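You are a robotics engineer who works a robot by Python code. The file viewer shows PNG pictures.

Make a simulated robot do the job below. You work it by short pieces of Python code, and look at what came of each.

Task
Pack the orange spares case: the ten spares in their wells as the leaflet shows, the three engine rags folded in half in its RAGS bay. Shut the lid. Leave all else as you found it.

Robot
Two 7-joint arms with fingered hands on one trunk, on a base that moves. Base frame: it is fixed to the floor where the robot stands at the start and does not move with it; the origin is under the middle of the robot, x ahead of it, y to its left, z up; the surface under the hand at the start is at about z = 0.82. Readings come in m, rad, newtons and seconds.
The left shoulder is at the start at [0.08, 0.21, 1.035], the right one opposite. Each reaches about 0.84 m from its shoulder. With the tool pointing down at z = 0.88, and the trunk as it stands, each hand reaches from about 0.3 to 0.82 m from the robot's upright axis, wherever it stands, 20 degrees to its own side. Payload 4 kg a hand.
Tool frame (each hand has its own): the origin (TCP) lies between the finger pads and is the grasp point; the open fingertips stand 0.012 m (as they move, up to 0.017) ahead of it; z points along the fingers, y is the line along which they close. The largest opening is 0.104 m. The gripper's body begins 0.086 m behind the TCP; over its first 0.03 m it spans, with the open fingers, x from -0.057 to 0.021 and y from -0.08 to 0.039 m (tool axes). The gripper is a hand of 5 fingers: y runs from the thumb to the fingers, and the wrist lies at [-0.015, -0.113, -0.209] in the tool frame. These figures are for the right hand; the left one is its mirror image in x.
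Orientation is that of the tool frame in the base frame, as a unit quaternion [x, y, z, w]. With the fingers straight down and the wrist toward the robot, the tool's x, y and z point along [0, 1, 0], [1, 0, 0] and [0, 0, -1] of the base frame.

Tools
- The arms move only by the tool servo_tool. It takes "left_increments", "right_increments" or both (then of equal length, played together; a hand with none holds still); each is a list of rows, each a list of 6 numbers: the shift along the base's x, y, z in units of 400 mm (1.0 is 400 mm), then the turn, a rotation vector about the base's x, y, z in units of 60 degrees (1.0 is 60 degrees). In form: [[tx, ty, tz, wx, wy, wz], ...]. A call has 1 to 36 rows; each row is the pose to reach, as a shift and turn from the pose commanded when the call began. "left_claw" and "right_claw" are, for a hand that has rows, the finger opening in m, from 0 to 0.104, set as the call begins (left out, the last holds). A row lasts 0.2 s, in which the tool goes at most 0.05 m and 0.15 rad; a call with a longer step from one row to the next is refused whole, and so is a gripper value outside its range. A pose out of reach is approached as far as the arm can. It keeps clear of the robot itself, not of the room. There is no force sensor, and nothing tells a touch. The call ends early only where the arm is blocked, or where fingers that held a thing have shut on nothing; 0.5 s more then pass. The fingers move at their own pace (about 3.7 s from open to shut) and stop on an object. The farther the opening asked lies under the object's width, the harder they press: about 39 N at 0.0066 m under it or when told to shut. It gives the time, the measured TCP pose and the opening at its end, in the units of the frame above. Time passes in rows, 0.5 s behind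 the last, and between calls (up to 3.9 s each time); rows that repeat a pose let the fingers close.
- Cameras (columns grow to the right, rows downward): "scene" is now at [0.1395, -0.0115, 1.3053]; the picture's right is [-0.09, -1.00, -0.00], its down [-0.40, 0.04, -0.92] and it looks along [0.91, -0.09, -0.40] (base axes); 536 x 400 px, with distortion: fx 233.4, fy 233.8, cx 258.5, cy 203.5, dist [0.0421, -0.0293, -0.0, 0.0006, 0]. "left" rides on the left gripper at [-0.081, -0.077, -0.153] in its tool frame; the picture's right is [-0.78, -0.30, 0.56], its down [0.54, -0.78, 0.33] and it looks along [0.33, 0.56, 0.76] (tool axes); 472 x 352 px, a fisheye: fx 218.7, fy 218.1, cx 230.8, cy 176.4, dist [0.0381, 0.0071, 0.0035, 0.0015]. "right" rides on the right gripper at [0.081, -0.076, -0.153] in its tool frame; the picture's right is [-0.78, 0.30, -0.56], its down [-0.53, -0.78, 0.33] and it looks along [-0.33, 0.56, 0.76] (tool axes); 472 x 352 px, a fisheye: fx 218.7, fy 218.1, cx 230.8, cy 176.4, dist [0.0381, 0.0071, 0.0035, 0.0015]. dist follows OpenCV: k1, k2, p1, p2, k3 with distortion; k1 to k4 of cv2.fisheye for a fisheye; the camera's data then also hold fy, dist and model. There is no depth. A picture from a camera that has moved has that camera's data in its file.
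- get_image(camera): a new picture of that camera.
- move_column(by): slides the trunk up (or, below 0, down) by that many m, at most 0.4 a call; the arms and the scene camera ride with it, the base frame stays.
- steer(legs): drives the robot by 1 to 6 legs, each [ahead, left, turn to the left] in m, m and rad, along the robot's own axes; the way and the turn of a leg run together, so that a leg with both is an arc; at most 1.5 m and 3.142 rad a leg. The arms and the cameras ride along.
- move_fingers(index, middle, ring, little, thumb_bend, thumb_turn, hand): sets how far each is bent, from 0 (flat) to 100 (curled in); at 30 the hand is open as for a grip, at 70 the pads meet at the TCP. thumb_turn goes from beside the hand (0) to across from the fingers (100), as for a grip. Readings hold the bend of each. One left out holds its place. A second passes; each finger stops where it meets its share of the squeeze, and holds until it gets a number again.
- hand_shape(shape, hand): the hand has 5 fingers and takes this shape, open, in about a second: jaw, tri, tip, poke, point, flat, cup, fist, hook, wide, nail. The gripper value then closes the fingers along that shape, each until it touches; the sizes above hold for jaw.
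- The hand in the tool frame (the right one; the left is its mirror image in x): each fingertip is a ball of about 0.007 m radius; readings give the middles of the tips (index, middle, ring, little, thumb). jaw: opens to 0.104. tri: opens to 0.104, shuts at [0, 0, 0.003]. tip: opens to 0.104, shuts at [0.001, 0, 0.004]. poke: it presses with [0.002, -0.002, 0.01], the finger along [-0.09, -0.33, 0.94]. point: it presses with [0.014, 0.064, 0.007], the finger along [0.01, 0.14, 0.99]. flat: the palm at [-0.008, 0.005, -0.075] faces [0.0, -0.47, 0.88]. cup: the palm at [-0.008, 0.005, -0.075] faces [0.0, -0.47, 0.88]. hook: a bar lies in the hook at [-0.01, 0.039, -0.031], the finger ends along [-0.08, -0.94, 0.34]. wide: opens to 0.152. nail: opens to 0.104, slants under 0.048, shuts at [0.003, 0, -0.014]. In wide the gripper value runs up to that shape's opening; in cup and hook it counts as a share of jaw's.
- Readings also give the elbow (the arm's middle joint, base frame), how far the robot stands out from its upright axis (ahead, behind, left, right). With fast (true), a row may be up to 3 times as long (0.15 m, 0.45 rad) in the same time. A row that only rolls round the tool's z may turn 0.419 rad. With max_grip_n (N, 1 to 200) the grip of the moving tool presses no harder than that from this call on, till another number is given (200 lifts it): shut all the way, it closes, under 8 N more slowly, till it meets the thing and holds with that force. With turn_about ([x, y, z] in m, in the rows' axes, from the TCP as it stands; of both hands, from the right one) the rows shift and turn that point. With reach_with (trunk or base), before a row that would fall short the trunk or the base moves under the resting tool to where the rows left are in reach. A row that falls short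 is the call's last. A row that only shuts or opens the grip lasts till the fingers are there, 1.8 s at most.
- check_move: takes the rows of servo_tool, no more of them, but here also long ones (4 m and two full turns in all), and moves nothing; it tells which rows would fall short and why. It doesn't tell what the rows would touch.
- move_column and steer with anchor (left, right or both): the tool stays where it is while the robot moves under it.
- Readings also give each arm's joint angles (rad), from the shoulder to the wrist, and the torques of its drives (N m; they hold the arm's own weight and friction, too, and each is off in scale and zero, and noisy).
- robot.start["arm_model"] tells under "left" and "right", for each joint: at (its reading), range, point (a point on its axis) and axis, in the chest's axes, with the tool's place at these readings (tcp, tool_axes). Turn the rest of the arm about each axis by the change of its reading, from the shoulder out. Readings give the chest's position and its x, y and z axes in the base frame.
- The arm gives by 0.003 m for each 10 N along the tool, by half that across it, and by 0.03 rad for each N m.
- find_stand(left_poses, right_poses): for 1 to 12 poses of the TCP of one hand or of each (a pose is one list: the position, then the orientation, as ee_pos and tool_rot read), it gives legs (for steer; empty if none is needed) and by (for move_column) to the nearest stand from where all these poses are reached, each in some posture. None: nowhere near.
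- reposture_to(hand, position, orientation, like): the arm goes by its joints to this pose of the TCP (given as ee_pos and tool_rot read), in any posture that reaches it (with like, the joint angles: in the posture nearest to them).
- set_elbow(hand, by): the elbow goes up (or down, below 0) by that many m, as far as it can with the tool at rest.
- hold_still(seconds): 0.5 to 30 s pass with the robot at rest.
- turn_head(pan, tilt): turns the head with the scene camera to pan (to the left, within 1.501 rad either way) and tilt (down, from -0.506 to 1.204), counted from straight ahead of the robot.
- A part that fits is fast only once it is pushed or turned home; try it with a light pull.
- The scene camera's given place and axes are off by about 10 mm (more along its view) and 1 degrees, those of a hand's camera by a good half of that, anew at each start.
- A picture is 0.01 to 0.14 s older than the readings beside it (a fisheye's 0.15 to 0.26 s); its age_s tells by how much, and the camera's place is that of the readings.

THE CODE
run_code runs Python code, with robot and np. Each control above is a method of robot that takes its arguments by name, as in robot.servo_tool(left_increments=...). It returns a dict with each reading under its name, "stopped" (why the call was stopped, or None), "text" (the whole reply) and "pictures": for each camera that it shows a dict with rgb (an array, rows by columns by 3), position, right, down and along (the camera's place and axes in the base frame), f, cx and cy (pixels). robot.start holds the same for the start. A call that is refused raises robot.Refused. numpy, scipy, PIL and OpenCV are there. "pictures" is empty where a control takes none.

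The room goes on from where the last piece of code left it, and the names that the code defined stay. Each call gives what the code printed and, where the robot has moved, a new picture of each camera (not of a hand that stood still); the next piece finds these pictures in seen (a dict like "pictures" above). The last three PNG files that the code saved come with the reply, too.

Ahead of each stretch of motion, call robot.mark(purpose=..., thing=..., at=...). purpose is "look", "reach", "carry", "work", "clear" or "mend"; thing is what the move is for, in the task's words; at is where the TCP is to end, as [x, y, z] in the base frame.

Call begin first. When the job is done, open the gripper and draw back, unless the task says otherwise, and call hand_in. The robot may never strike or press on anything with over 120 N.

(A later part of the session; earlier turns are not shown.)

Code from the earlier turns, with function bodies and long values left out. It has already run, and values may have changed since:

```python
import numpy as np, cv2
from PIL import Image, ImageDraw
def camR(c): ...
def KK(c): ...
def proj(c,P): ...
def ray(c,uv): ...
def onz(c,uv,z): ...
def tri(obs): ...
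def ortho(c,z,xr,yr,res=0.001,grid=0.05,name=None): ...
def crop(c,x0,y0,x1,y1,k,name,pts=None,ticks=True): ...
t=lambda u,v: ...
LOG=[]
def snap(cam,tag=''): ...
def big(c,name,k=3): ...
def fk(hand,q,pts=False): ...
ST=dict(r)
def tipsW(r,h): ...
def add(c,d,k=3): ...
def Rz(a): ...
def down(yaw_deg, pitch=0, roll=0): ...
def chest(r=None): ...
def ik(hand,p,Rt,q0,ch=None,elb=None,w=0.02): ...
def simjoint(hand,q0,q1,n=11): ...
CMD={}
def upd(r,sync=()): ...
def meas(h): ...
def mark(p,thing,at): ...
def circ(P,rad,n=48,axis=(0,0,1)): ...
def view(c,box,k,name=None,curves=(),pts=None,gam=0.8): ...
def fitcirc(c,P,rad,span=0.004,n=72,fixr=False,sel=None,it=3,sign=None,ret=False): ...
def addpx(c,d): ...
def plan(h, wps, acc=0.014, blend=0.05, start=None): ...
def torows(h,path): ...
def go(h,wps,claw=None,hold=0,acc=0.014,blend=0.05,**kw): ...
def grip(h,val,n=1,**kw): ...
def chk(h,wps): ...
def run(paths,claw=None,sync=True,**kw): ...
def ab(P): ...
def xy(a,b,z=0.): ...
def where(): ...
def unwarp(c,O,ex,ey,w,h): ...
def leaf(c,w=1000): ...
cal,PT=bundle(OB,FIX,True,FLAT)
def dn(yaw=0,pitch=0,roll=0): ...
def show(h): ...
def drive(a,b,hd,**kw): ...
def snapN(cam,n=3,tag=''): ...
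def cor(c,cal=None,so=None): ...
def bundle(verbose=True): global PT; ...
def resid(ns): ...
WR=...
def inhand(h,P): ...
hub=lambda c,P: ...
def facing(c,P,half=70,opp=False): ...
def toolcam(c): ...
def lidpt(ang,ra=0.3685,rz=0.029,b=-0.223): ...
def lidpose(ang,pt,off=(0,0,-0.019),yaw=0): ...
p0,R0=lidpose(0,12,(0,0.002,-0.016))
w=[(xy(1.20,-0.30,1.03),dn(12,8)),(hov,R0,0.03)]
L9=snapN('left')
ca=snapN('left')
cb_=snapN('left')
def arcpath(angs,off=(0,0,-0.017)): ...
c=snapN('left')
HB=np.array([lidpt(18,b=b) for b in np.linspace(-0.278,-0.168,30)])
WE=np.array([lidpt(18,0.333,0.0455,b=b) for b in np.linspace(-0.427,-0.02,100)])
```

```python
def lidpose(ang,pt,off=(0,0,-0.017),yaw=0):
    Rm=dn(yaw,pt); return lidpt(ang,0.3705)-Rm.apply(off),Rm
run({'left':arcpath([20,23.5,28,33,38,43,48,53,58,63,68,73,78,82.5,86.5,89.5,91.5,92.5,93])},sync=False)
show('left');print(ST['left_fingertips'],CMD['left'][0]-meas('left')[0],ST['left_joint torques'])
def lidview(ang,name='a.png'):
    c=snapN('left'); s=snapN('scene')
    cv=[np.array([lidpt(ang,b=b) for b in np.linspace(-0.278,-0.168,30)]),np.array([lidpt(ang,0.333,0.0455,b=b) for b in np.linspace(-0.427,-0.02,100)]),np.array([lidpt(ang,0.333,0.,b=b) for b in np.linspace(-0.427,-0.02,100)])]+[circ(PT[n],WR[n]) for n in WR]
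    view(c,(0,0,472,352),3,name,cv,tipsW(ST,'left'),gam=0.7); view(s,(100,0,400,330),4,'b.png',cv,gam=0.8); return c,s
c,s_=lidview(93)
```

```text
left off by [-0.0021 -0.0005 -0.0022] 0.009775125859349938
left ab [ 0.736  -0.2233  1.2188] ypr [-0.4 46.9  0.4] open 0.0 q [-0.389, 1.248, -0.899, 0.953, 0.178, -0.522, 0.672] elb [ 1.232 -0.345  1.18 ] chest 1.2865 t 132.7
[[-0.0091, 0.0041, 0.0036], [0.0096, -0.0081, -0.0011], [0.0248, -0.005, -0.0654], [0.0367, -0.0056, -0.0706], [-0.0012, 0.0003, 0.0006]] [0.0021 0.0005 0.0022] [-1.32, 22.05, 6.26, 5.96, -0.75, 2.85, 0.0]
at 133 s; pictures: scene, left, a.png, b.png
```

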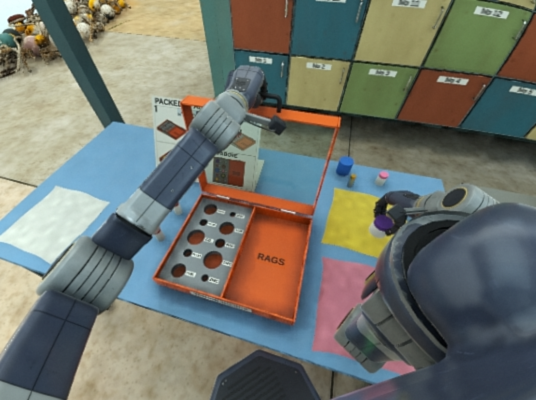

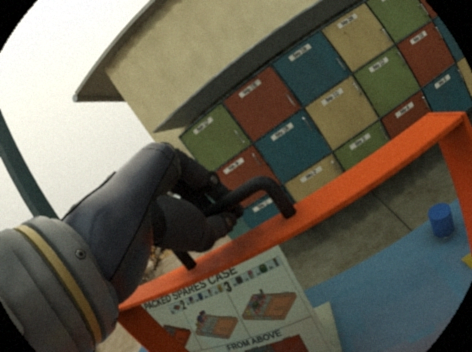

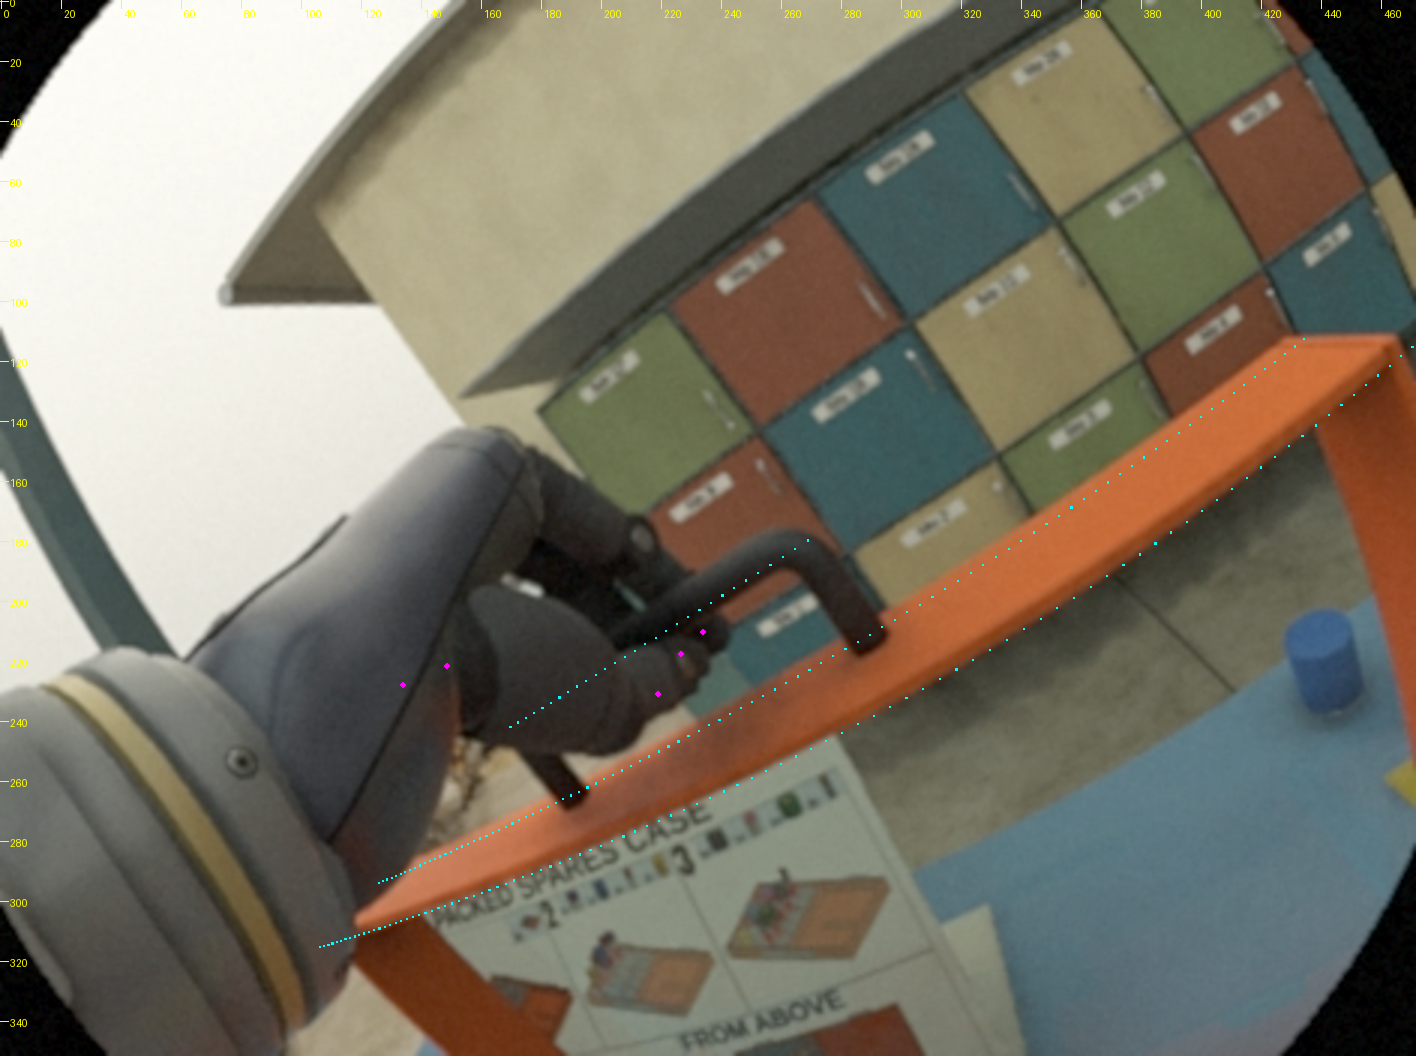

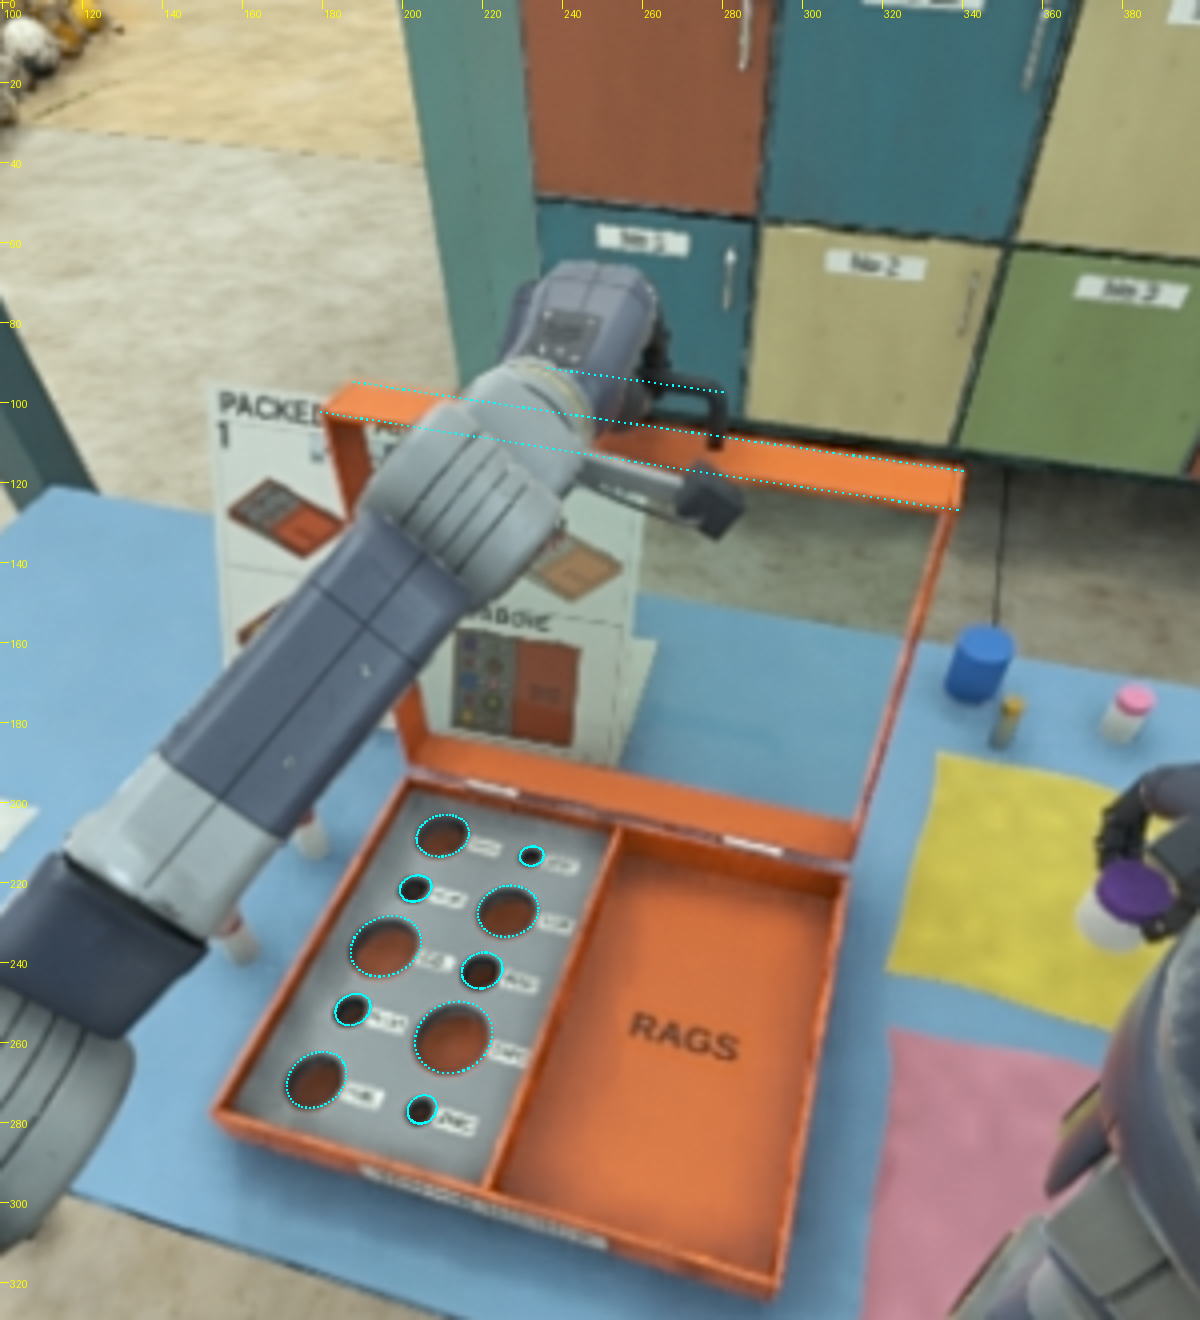

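```python
def lidpose(ang,pt,off=(0,0,-0.017),yaw=0):
    Rm=dn(yaw,pt); return lidpt(ang,0.3705)-Rm.apply(off),Rm
run({'left':[lidpose(a_,47.3+(a_-93)*0.7) for a_ in (94,95.5,97,98.5,100,101,101)]},sync=False)
show('left');print(ST['left_fingertips'],CMD['left'][0]-meas('left')[0],ST['left_joint torques'])
c,s_=lidview(101)
```

```text
left ab [ 0.6842 -0.2233  1.2103] ypr [-0.5 52.7  0.3] open 0.0 q [-0.557, 1.285, -0.752, 0.588, -0.084, -0.223, 0.792] elb [ 1.212 -0.299  1.188] chest 1.2865 t 134.2
[[-0.008, 0.004, 0.0042], [0.0096, -0.0081, -0.0011], [0.0248, -0.005, -0.0654], [0.0367, -0.0056, -0.0706], [-0.0009, -0.0012, 0.0009]] [0.002  0.0005 0.0016] [0.0, 23.95, 4.14, 7.5, -0.26, 2.46, -0.04]
at 134 s; pictures: scene, left, a.png, b.png
```

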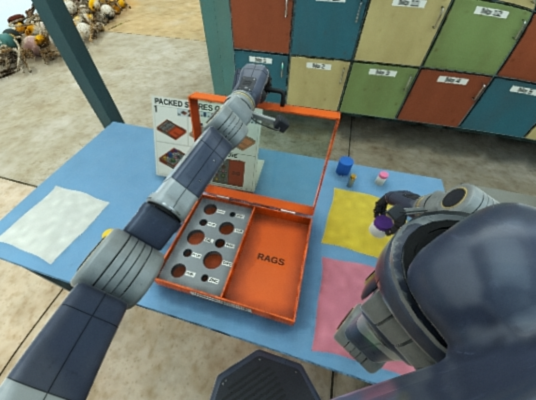

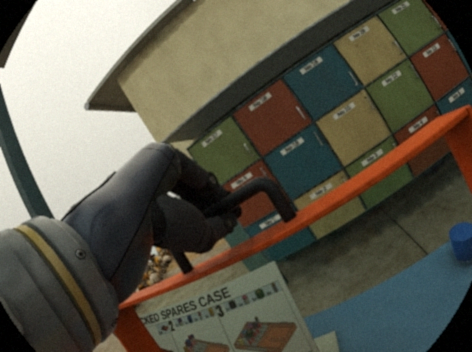

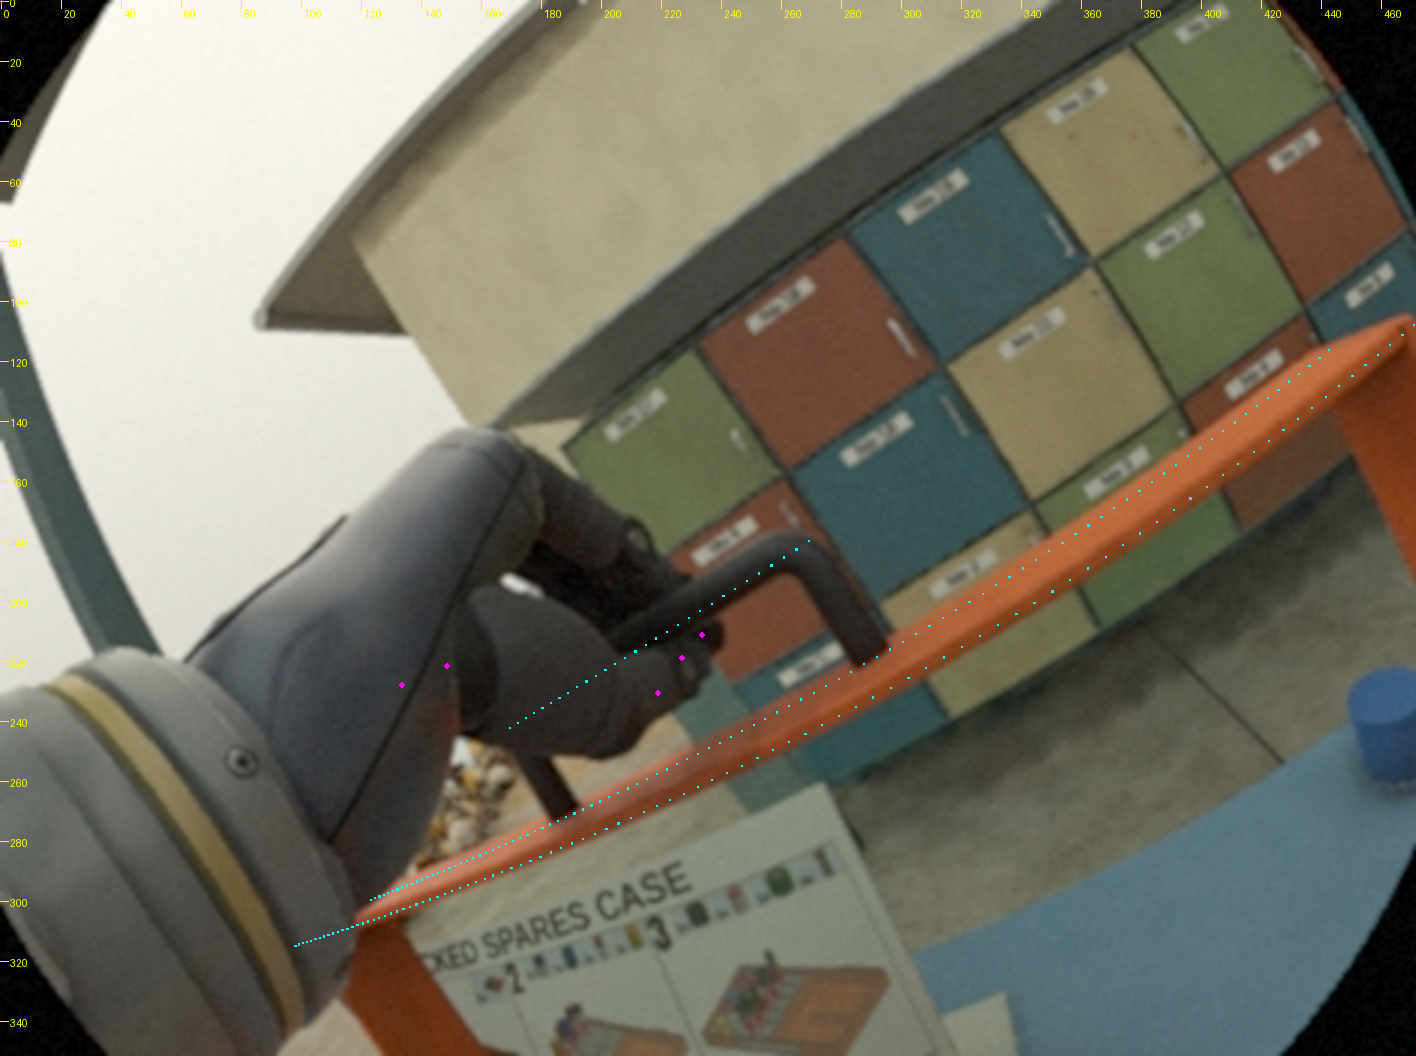

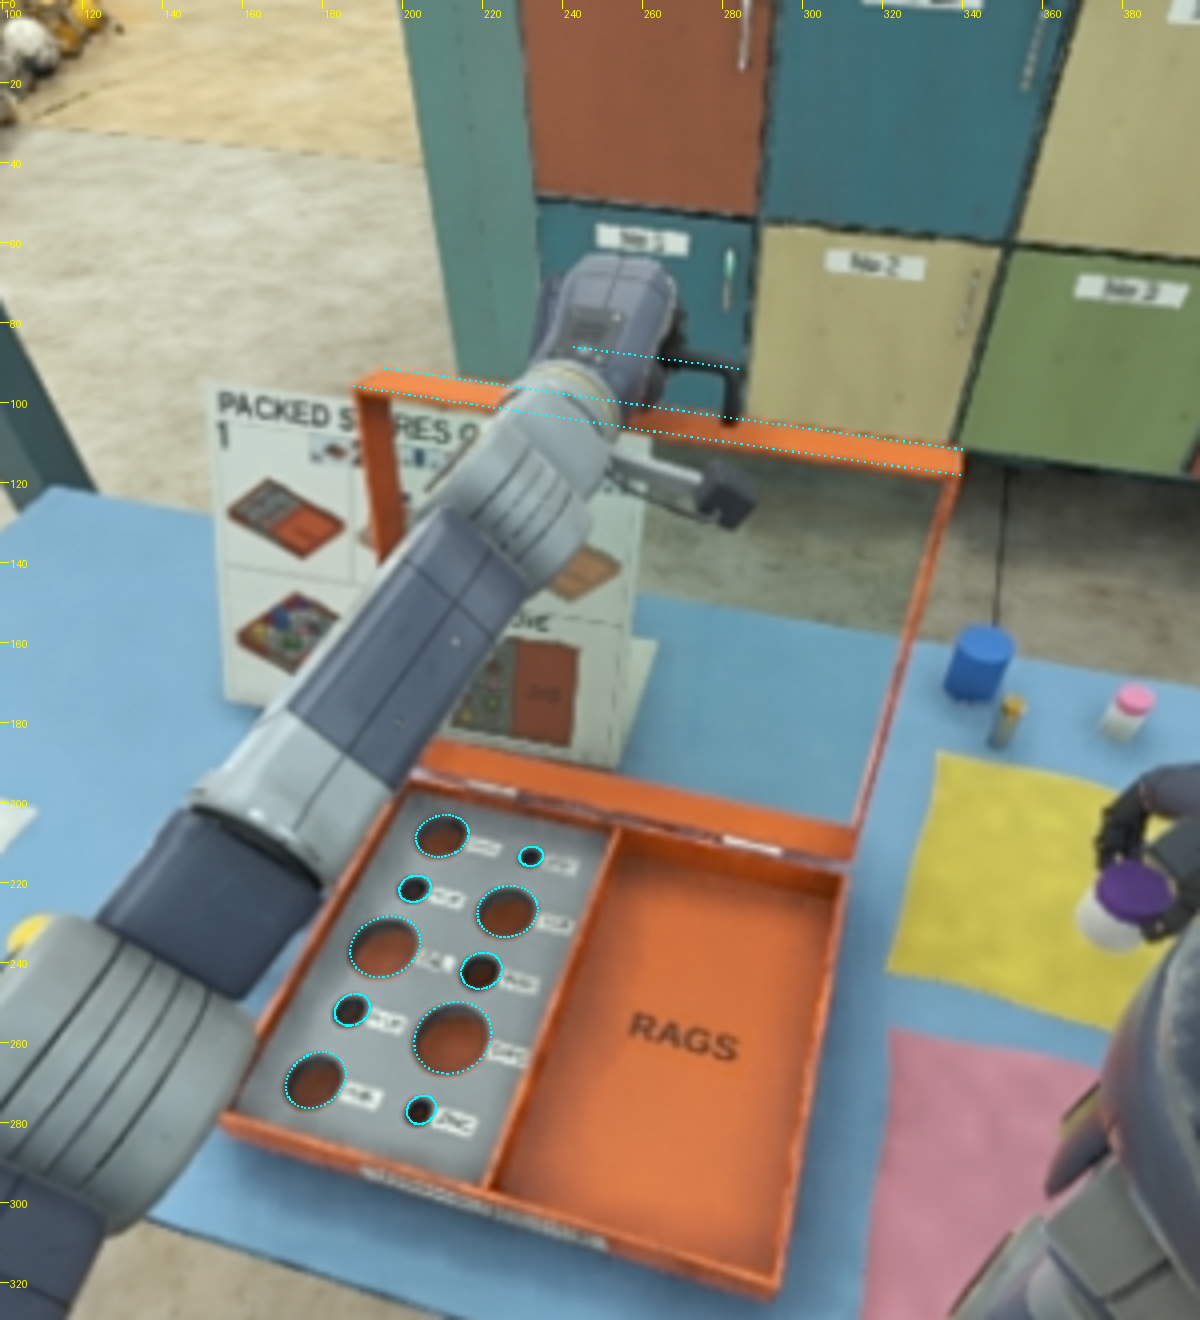

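```python
pa=[lidpose(a_,53+(a_-101)*1.5) for a_ in (102,103.3,104.6,105.6,106,106)]
print(robot.check_move(left_increments=torows('left',pa))['text'][:200])
run({'left':pa},sync=False)
show('left');print(ST['left_fingertips'],CMD['left'][0]-meas('left')[0],ST['left_joint torques'])
c,s_=lidview(106)
```

```text
every row is in reach
left fingertips at the last pose, as now bent (base frame): [[0.671, -0.13, 1.205], [0.683, -0.147, 1.198], [0.738, -0.155, 1.233], [0.746, -0.166, 1.234], [0.677, -0.136, 1.203]
left off by [-0.0003 -0.0036  0.0044] 0.01236895595217893
left ab [ 0.6534 -0.2266  1.2082] ypr [-0.5 60.9  0.9] open 0.0 q [-0.782, 1.4, 0.478, 0.103, -0.695, 0.223, 0.215] elb [ 1.192 -0.214  1.218] chest 1.2866 t 136.0
[[-0.007, 0.0047, 0.0037], [0.0099, -0.0093, -0.0014], [0.0253, -0.004, -0.0658], [0.0367, -0.0056, -0.0706], [0.0009, 0.0001, 0.0]] [ 0.0003  0.0036 -0.0044] [-4.75, 19.18, 0.45, 3.63, 0.29, 1.27, 0.06]
at 136 s; pictures: scene, left, a.png, b.png
```

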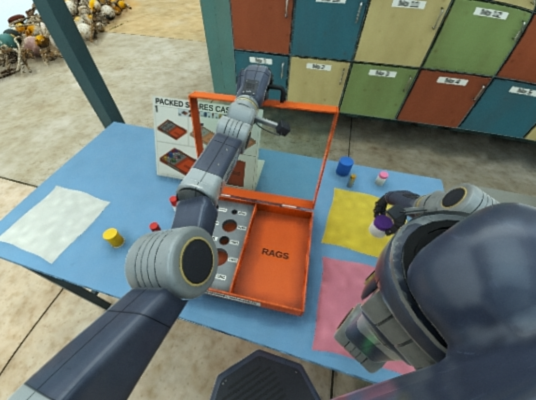

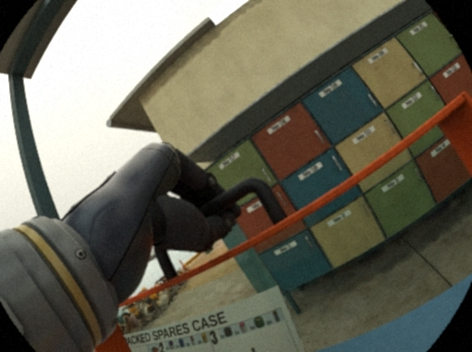

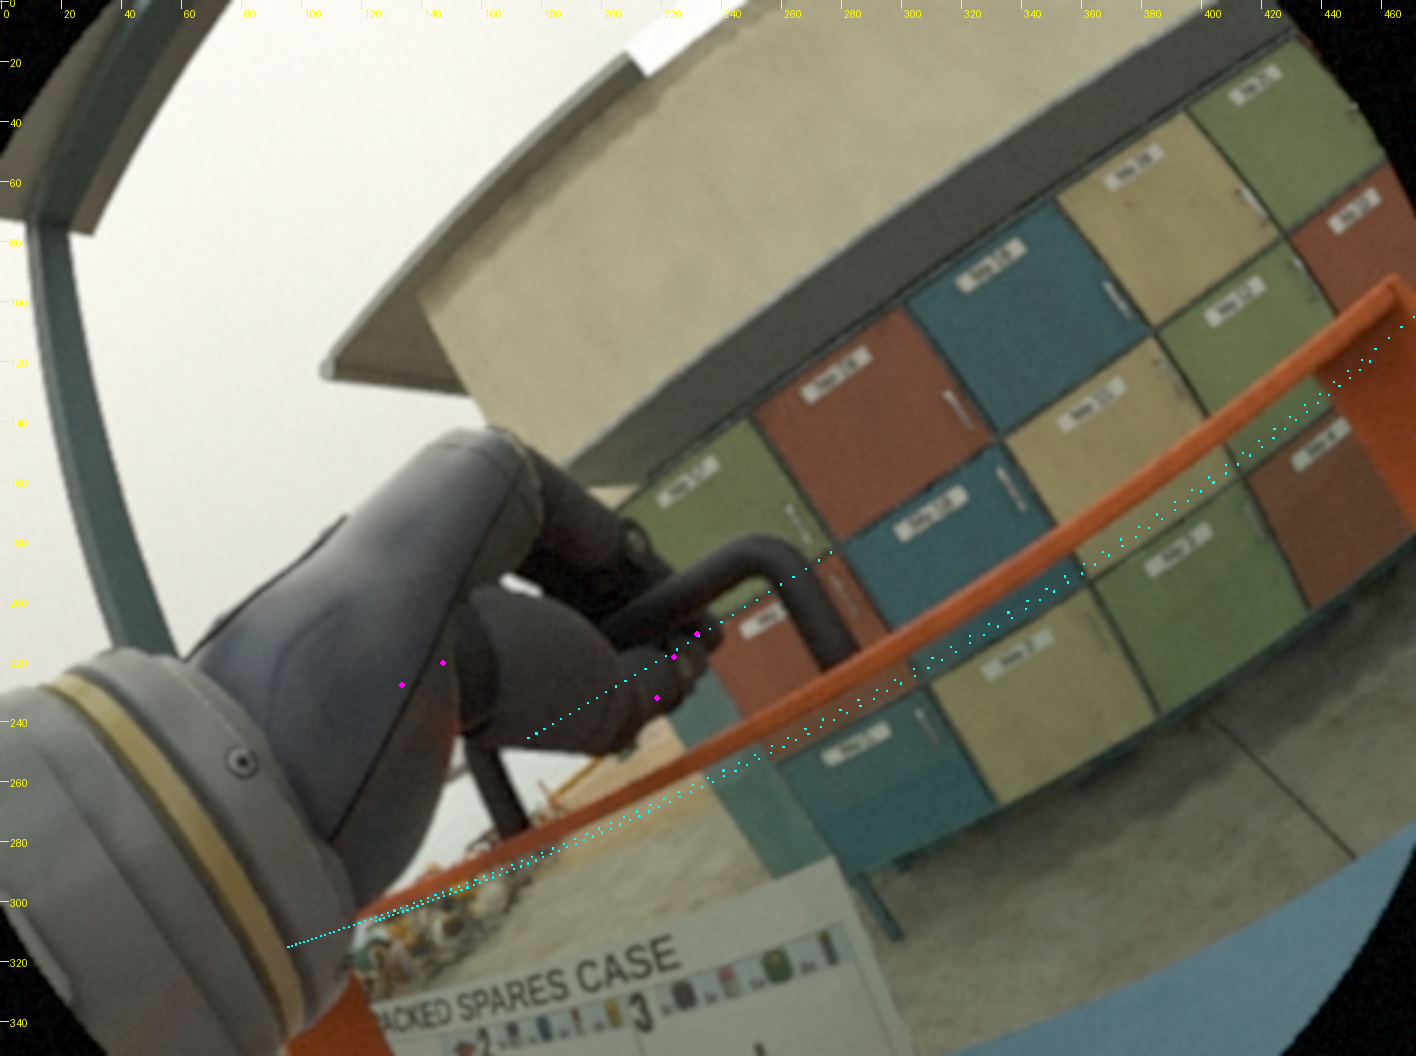

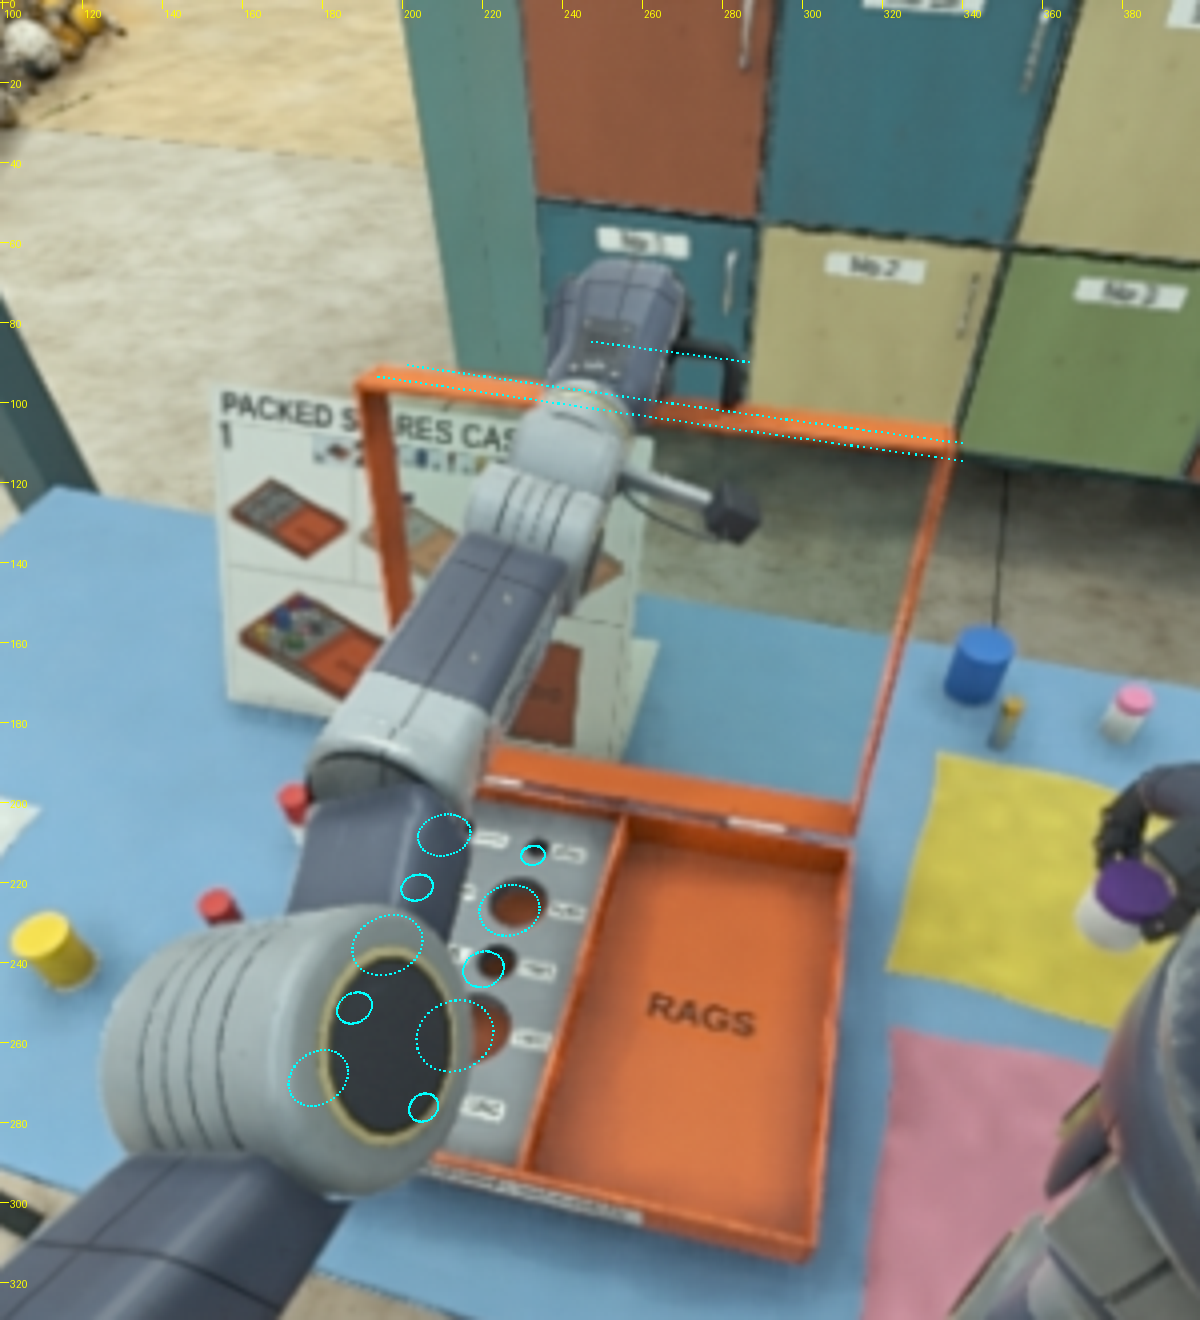

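```python
f4=lambda u,v:np.array([(u+.5)/4-.5+100,(v+.5)/4-.5])
prev=[c for c in LOG if c['cam']=='scene'][-2]
for nm,cc,pts in (('before',prev,[(778,1281),(850,874),(620,826),(490,1188)]),('now',s_,[(813,1243),(853,848),(626,814),(527,1170)])):
    print(nm); print(ab(onz(cor(cc),[f4(*u) for u in pts],0.864)))
Image.fromarray(np.hstack([np.array(crop(c,190,180,330,330,5,None)) for c in (prev,s_)])).save('a.png')
```

```text
before
[[ 1.1314 -0.0199  0.864 ]
 [ 0.8074 -0.0197  0.864 ]
 [ 0.8113 -0.2208  0.864 ]
 [ 1.1292 -0.2166  0.864 ]]
now
[[ 1.105  -0.0029  0.864 ]
 [ 0.7805 -0.0216  0.864 ]
 [ 0.7981 -0.2206  0.864 ]
 [ 1.1133 -0.1975  0.864 ]]
at 136 s; pictures: a.png
```

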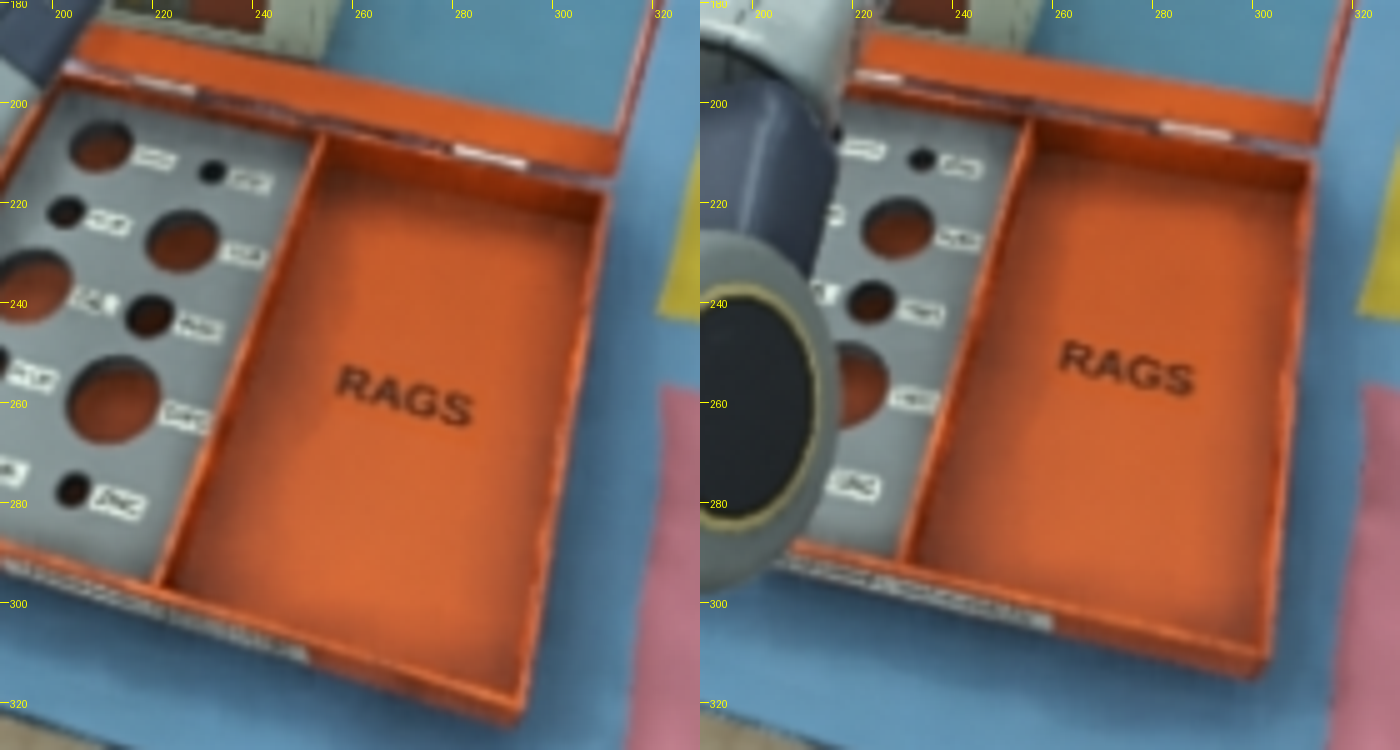

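```python
mark('mend','lid, back to its stop so the case sits flat',lidpose(101,53)[0])
pa=[lidpose(a_,53+(a_-101)*1.5) for a_ in (105.5,104.6,103.6,102.6,101.7,101,101)]
run({'left':pa},sync=False)
show('left');print(ST['left_fingertips'],CMD['left'][0]-meas('left')[0],ST['left_joint torques'])
c,s_=lidview(101)
```

```text
left ab [ 0.6845 -0.2234  1.2114] ypr [-0.1 52.5  0.1] open 0.0 q [-0.513, 1.346, -0.998, 0.583, -0.122, -0.237, 1.08] elb [ 1.211 -0.316  1.208] chest 1.285 t 138.0
[[-0.0107, 0.0052, 0.0038], [0.0092, -0.0059, 0.0001], [0.0258, -0.0042, -0.0652], [0.0369, -0.0062, -0.0707], [-0.003, 0.0011, -0.0011]] [0.0017 0.0006 0.0005] [-1.58, 16.21, 2.52, 2.71, 0.0, 0.91, -0.27]
at 138 s; pictures: scene, left, a.png, b.png
```

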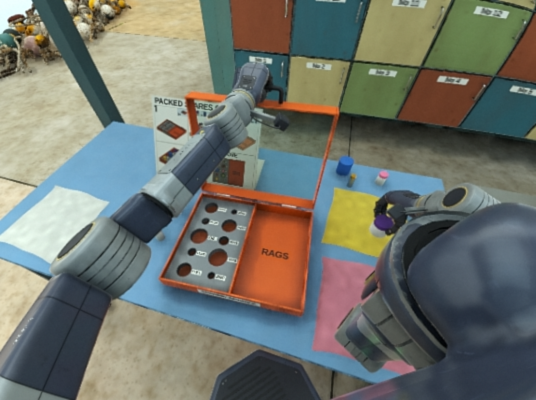

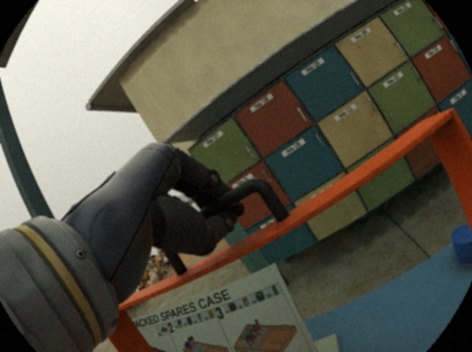

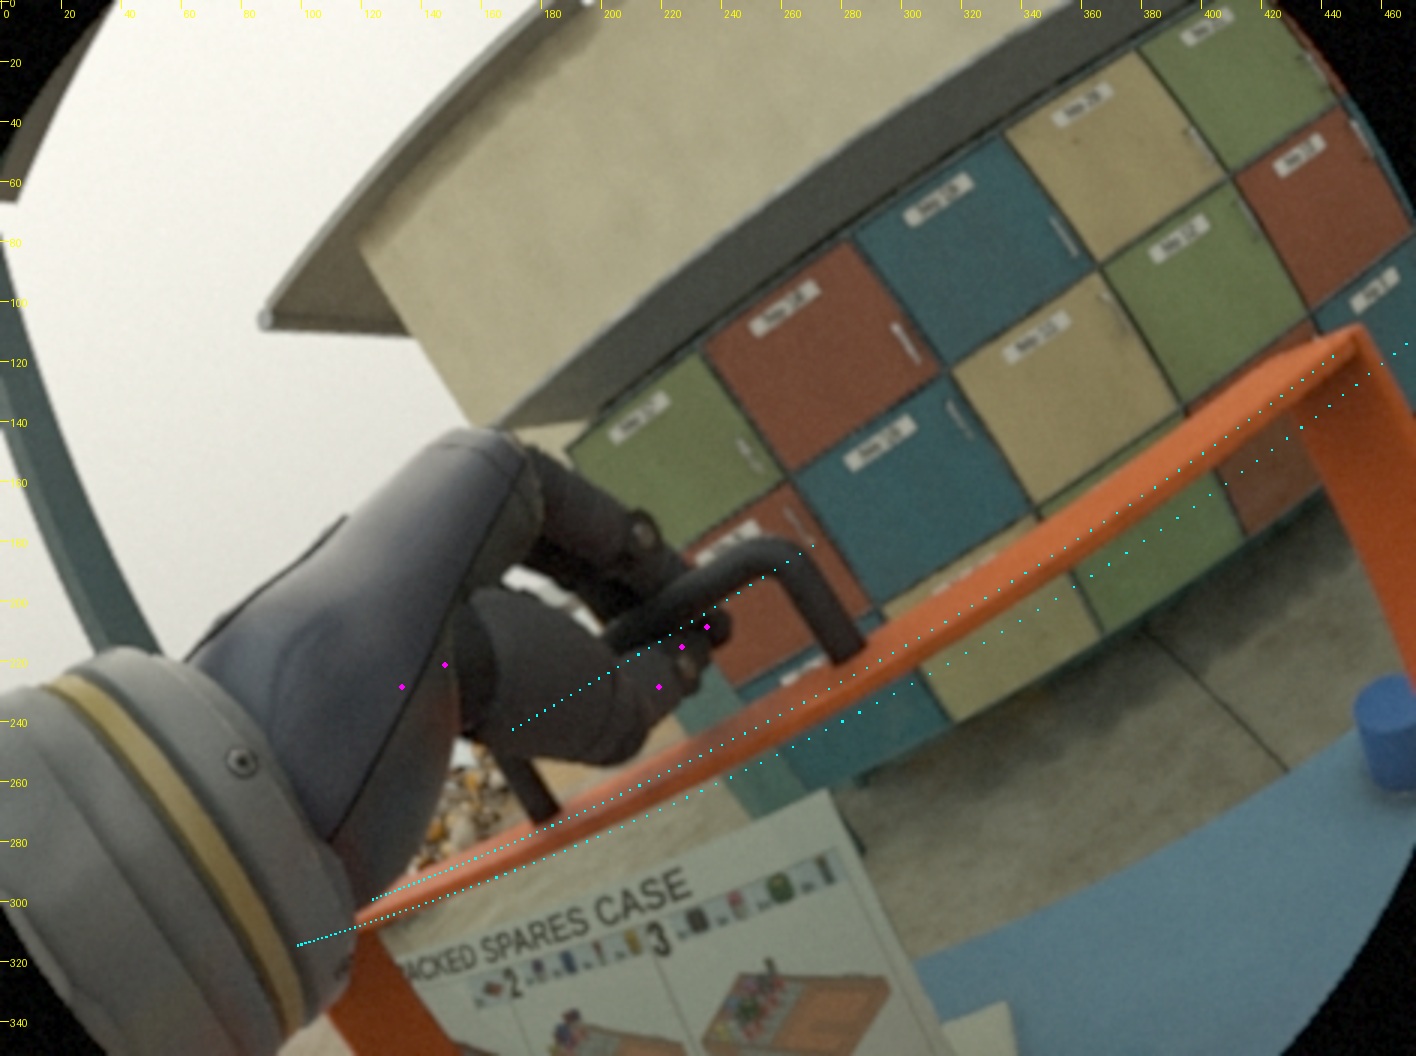

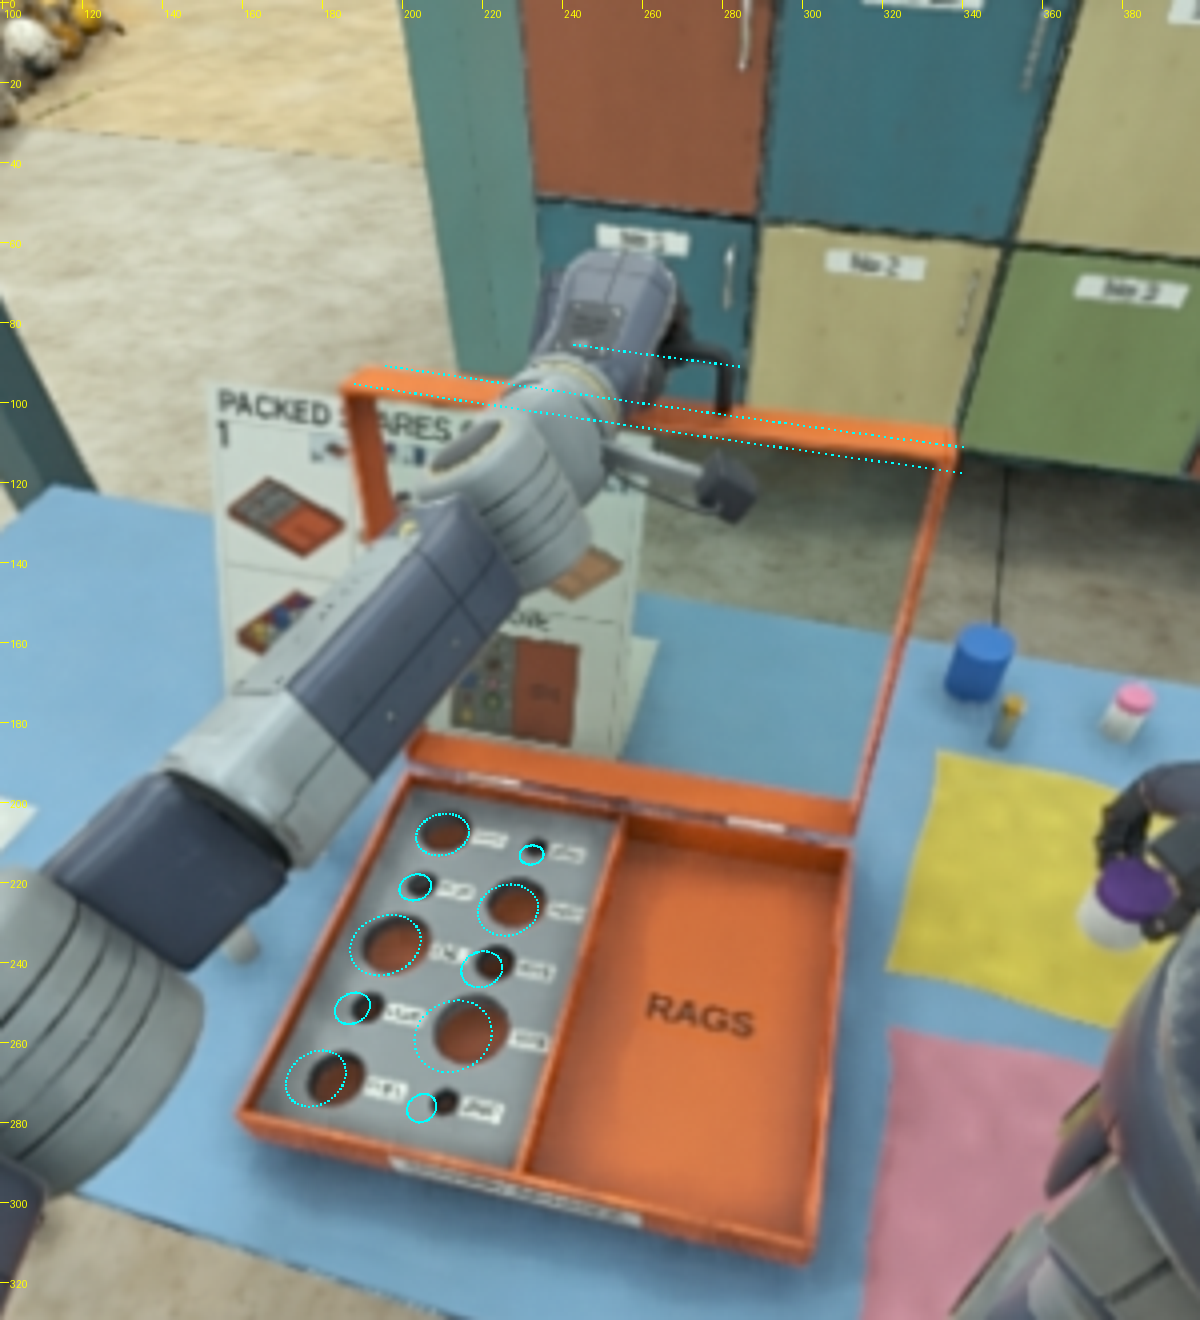

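```python
mark('clear','lid handle',xy(1.0,-0.52,1.0))
grip('left',0.022,sync=False)
p,Rm=CMD['left']
go('left',[(p-Rm.apply([0,0,0.025]),None,0.008),(p-Rm.apply([0,0,0.07]),None,0.02),(xy(0.95,-0.40,1.15),dn(15,20)),(xy(1.0,-0.53,1.02),dn(25,0))],claw=0.04,hold=1)
show('left')
L10=snapN('left'); S6=snapN('scene')
cv=[circ(PT[n],WR[n]) for n in WR]
view(L10,(0,0,472,352),3,'a.png',cv,np.array([PT['red1'],PT['red2'],PT['yellowS']])); view(S6,(100,0,400,330),4,'b.png',cv)
```

```text
left err mm [ 0.1 -0.6  0.2]
left ab [ 1.0001 -0.5306  1.0202] ypr [24.7 -0.4  0. ] open 0.0413 q [0.449, 1.285, -1.361, 1.229, 0.974, -1.072, 0.431] elb [ 1.409 -0.499  1.197] chest 1.2852 t 144.2
at 144 s; pictures: scene, left, a.png, b.png
```

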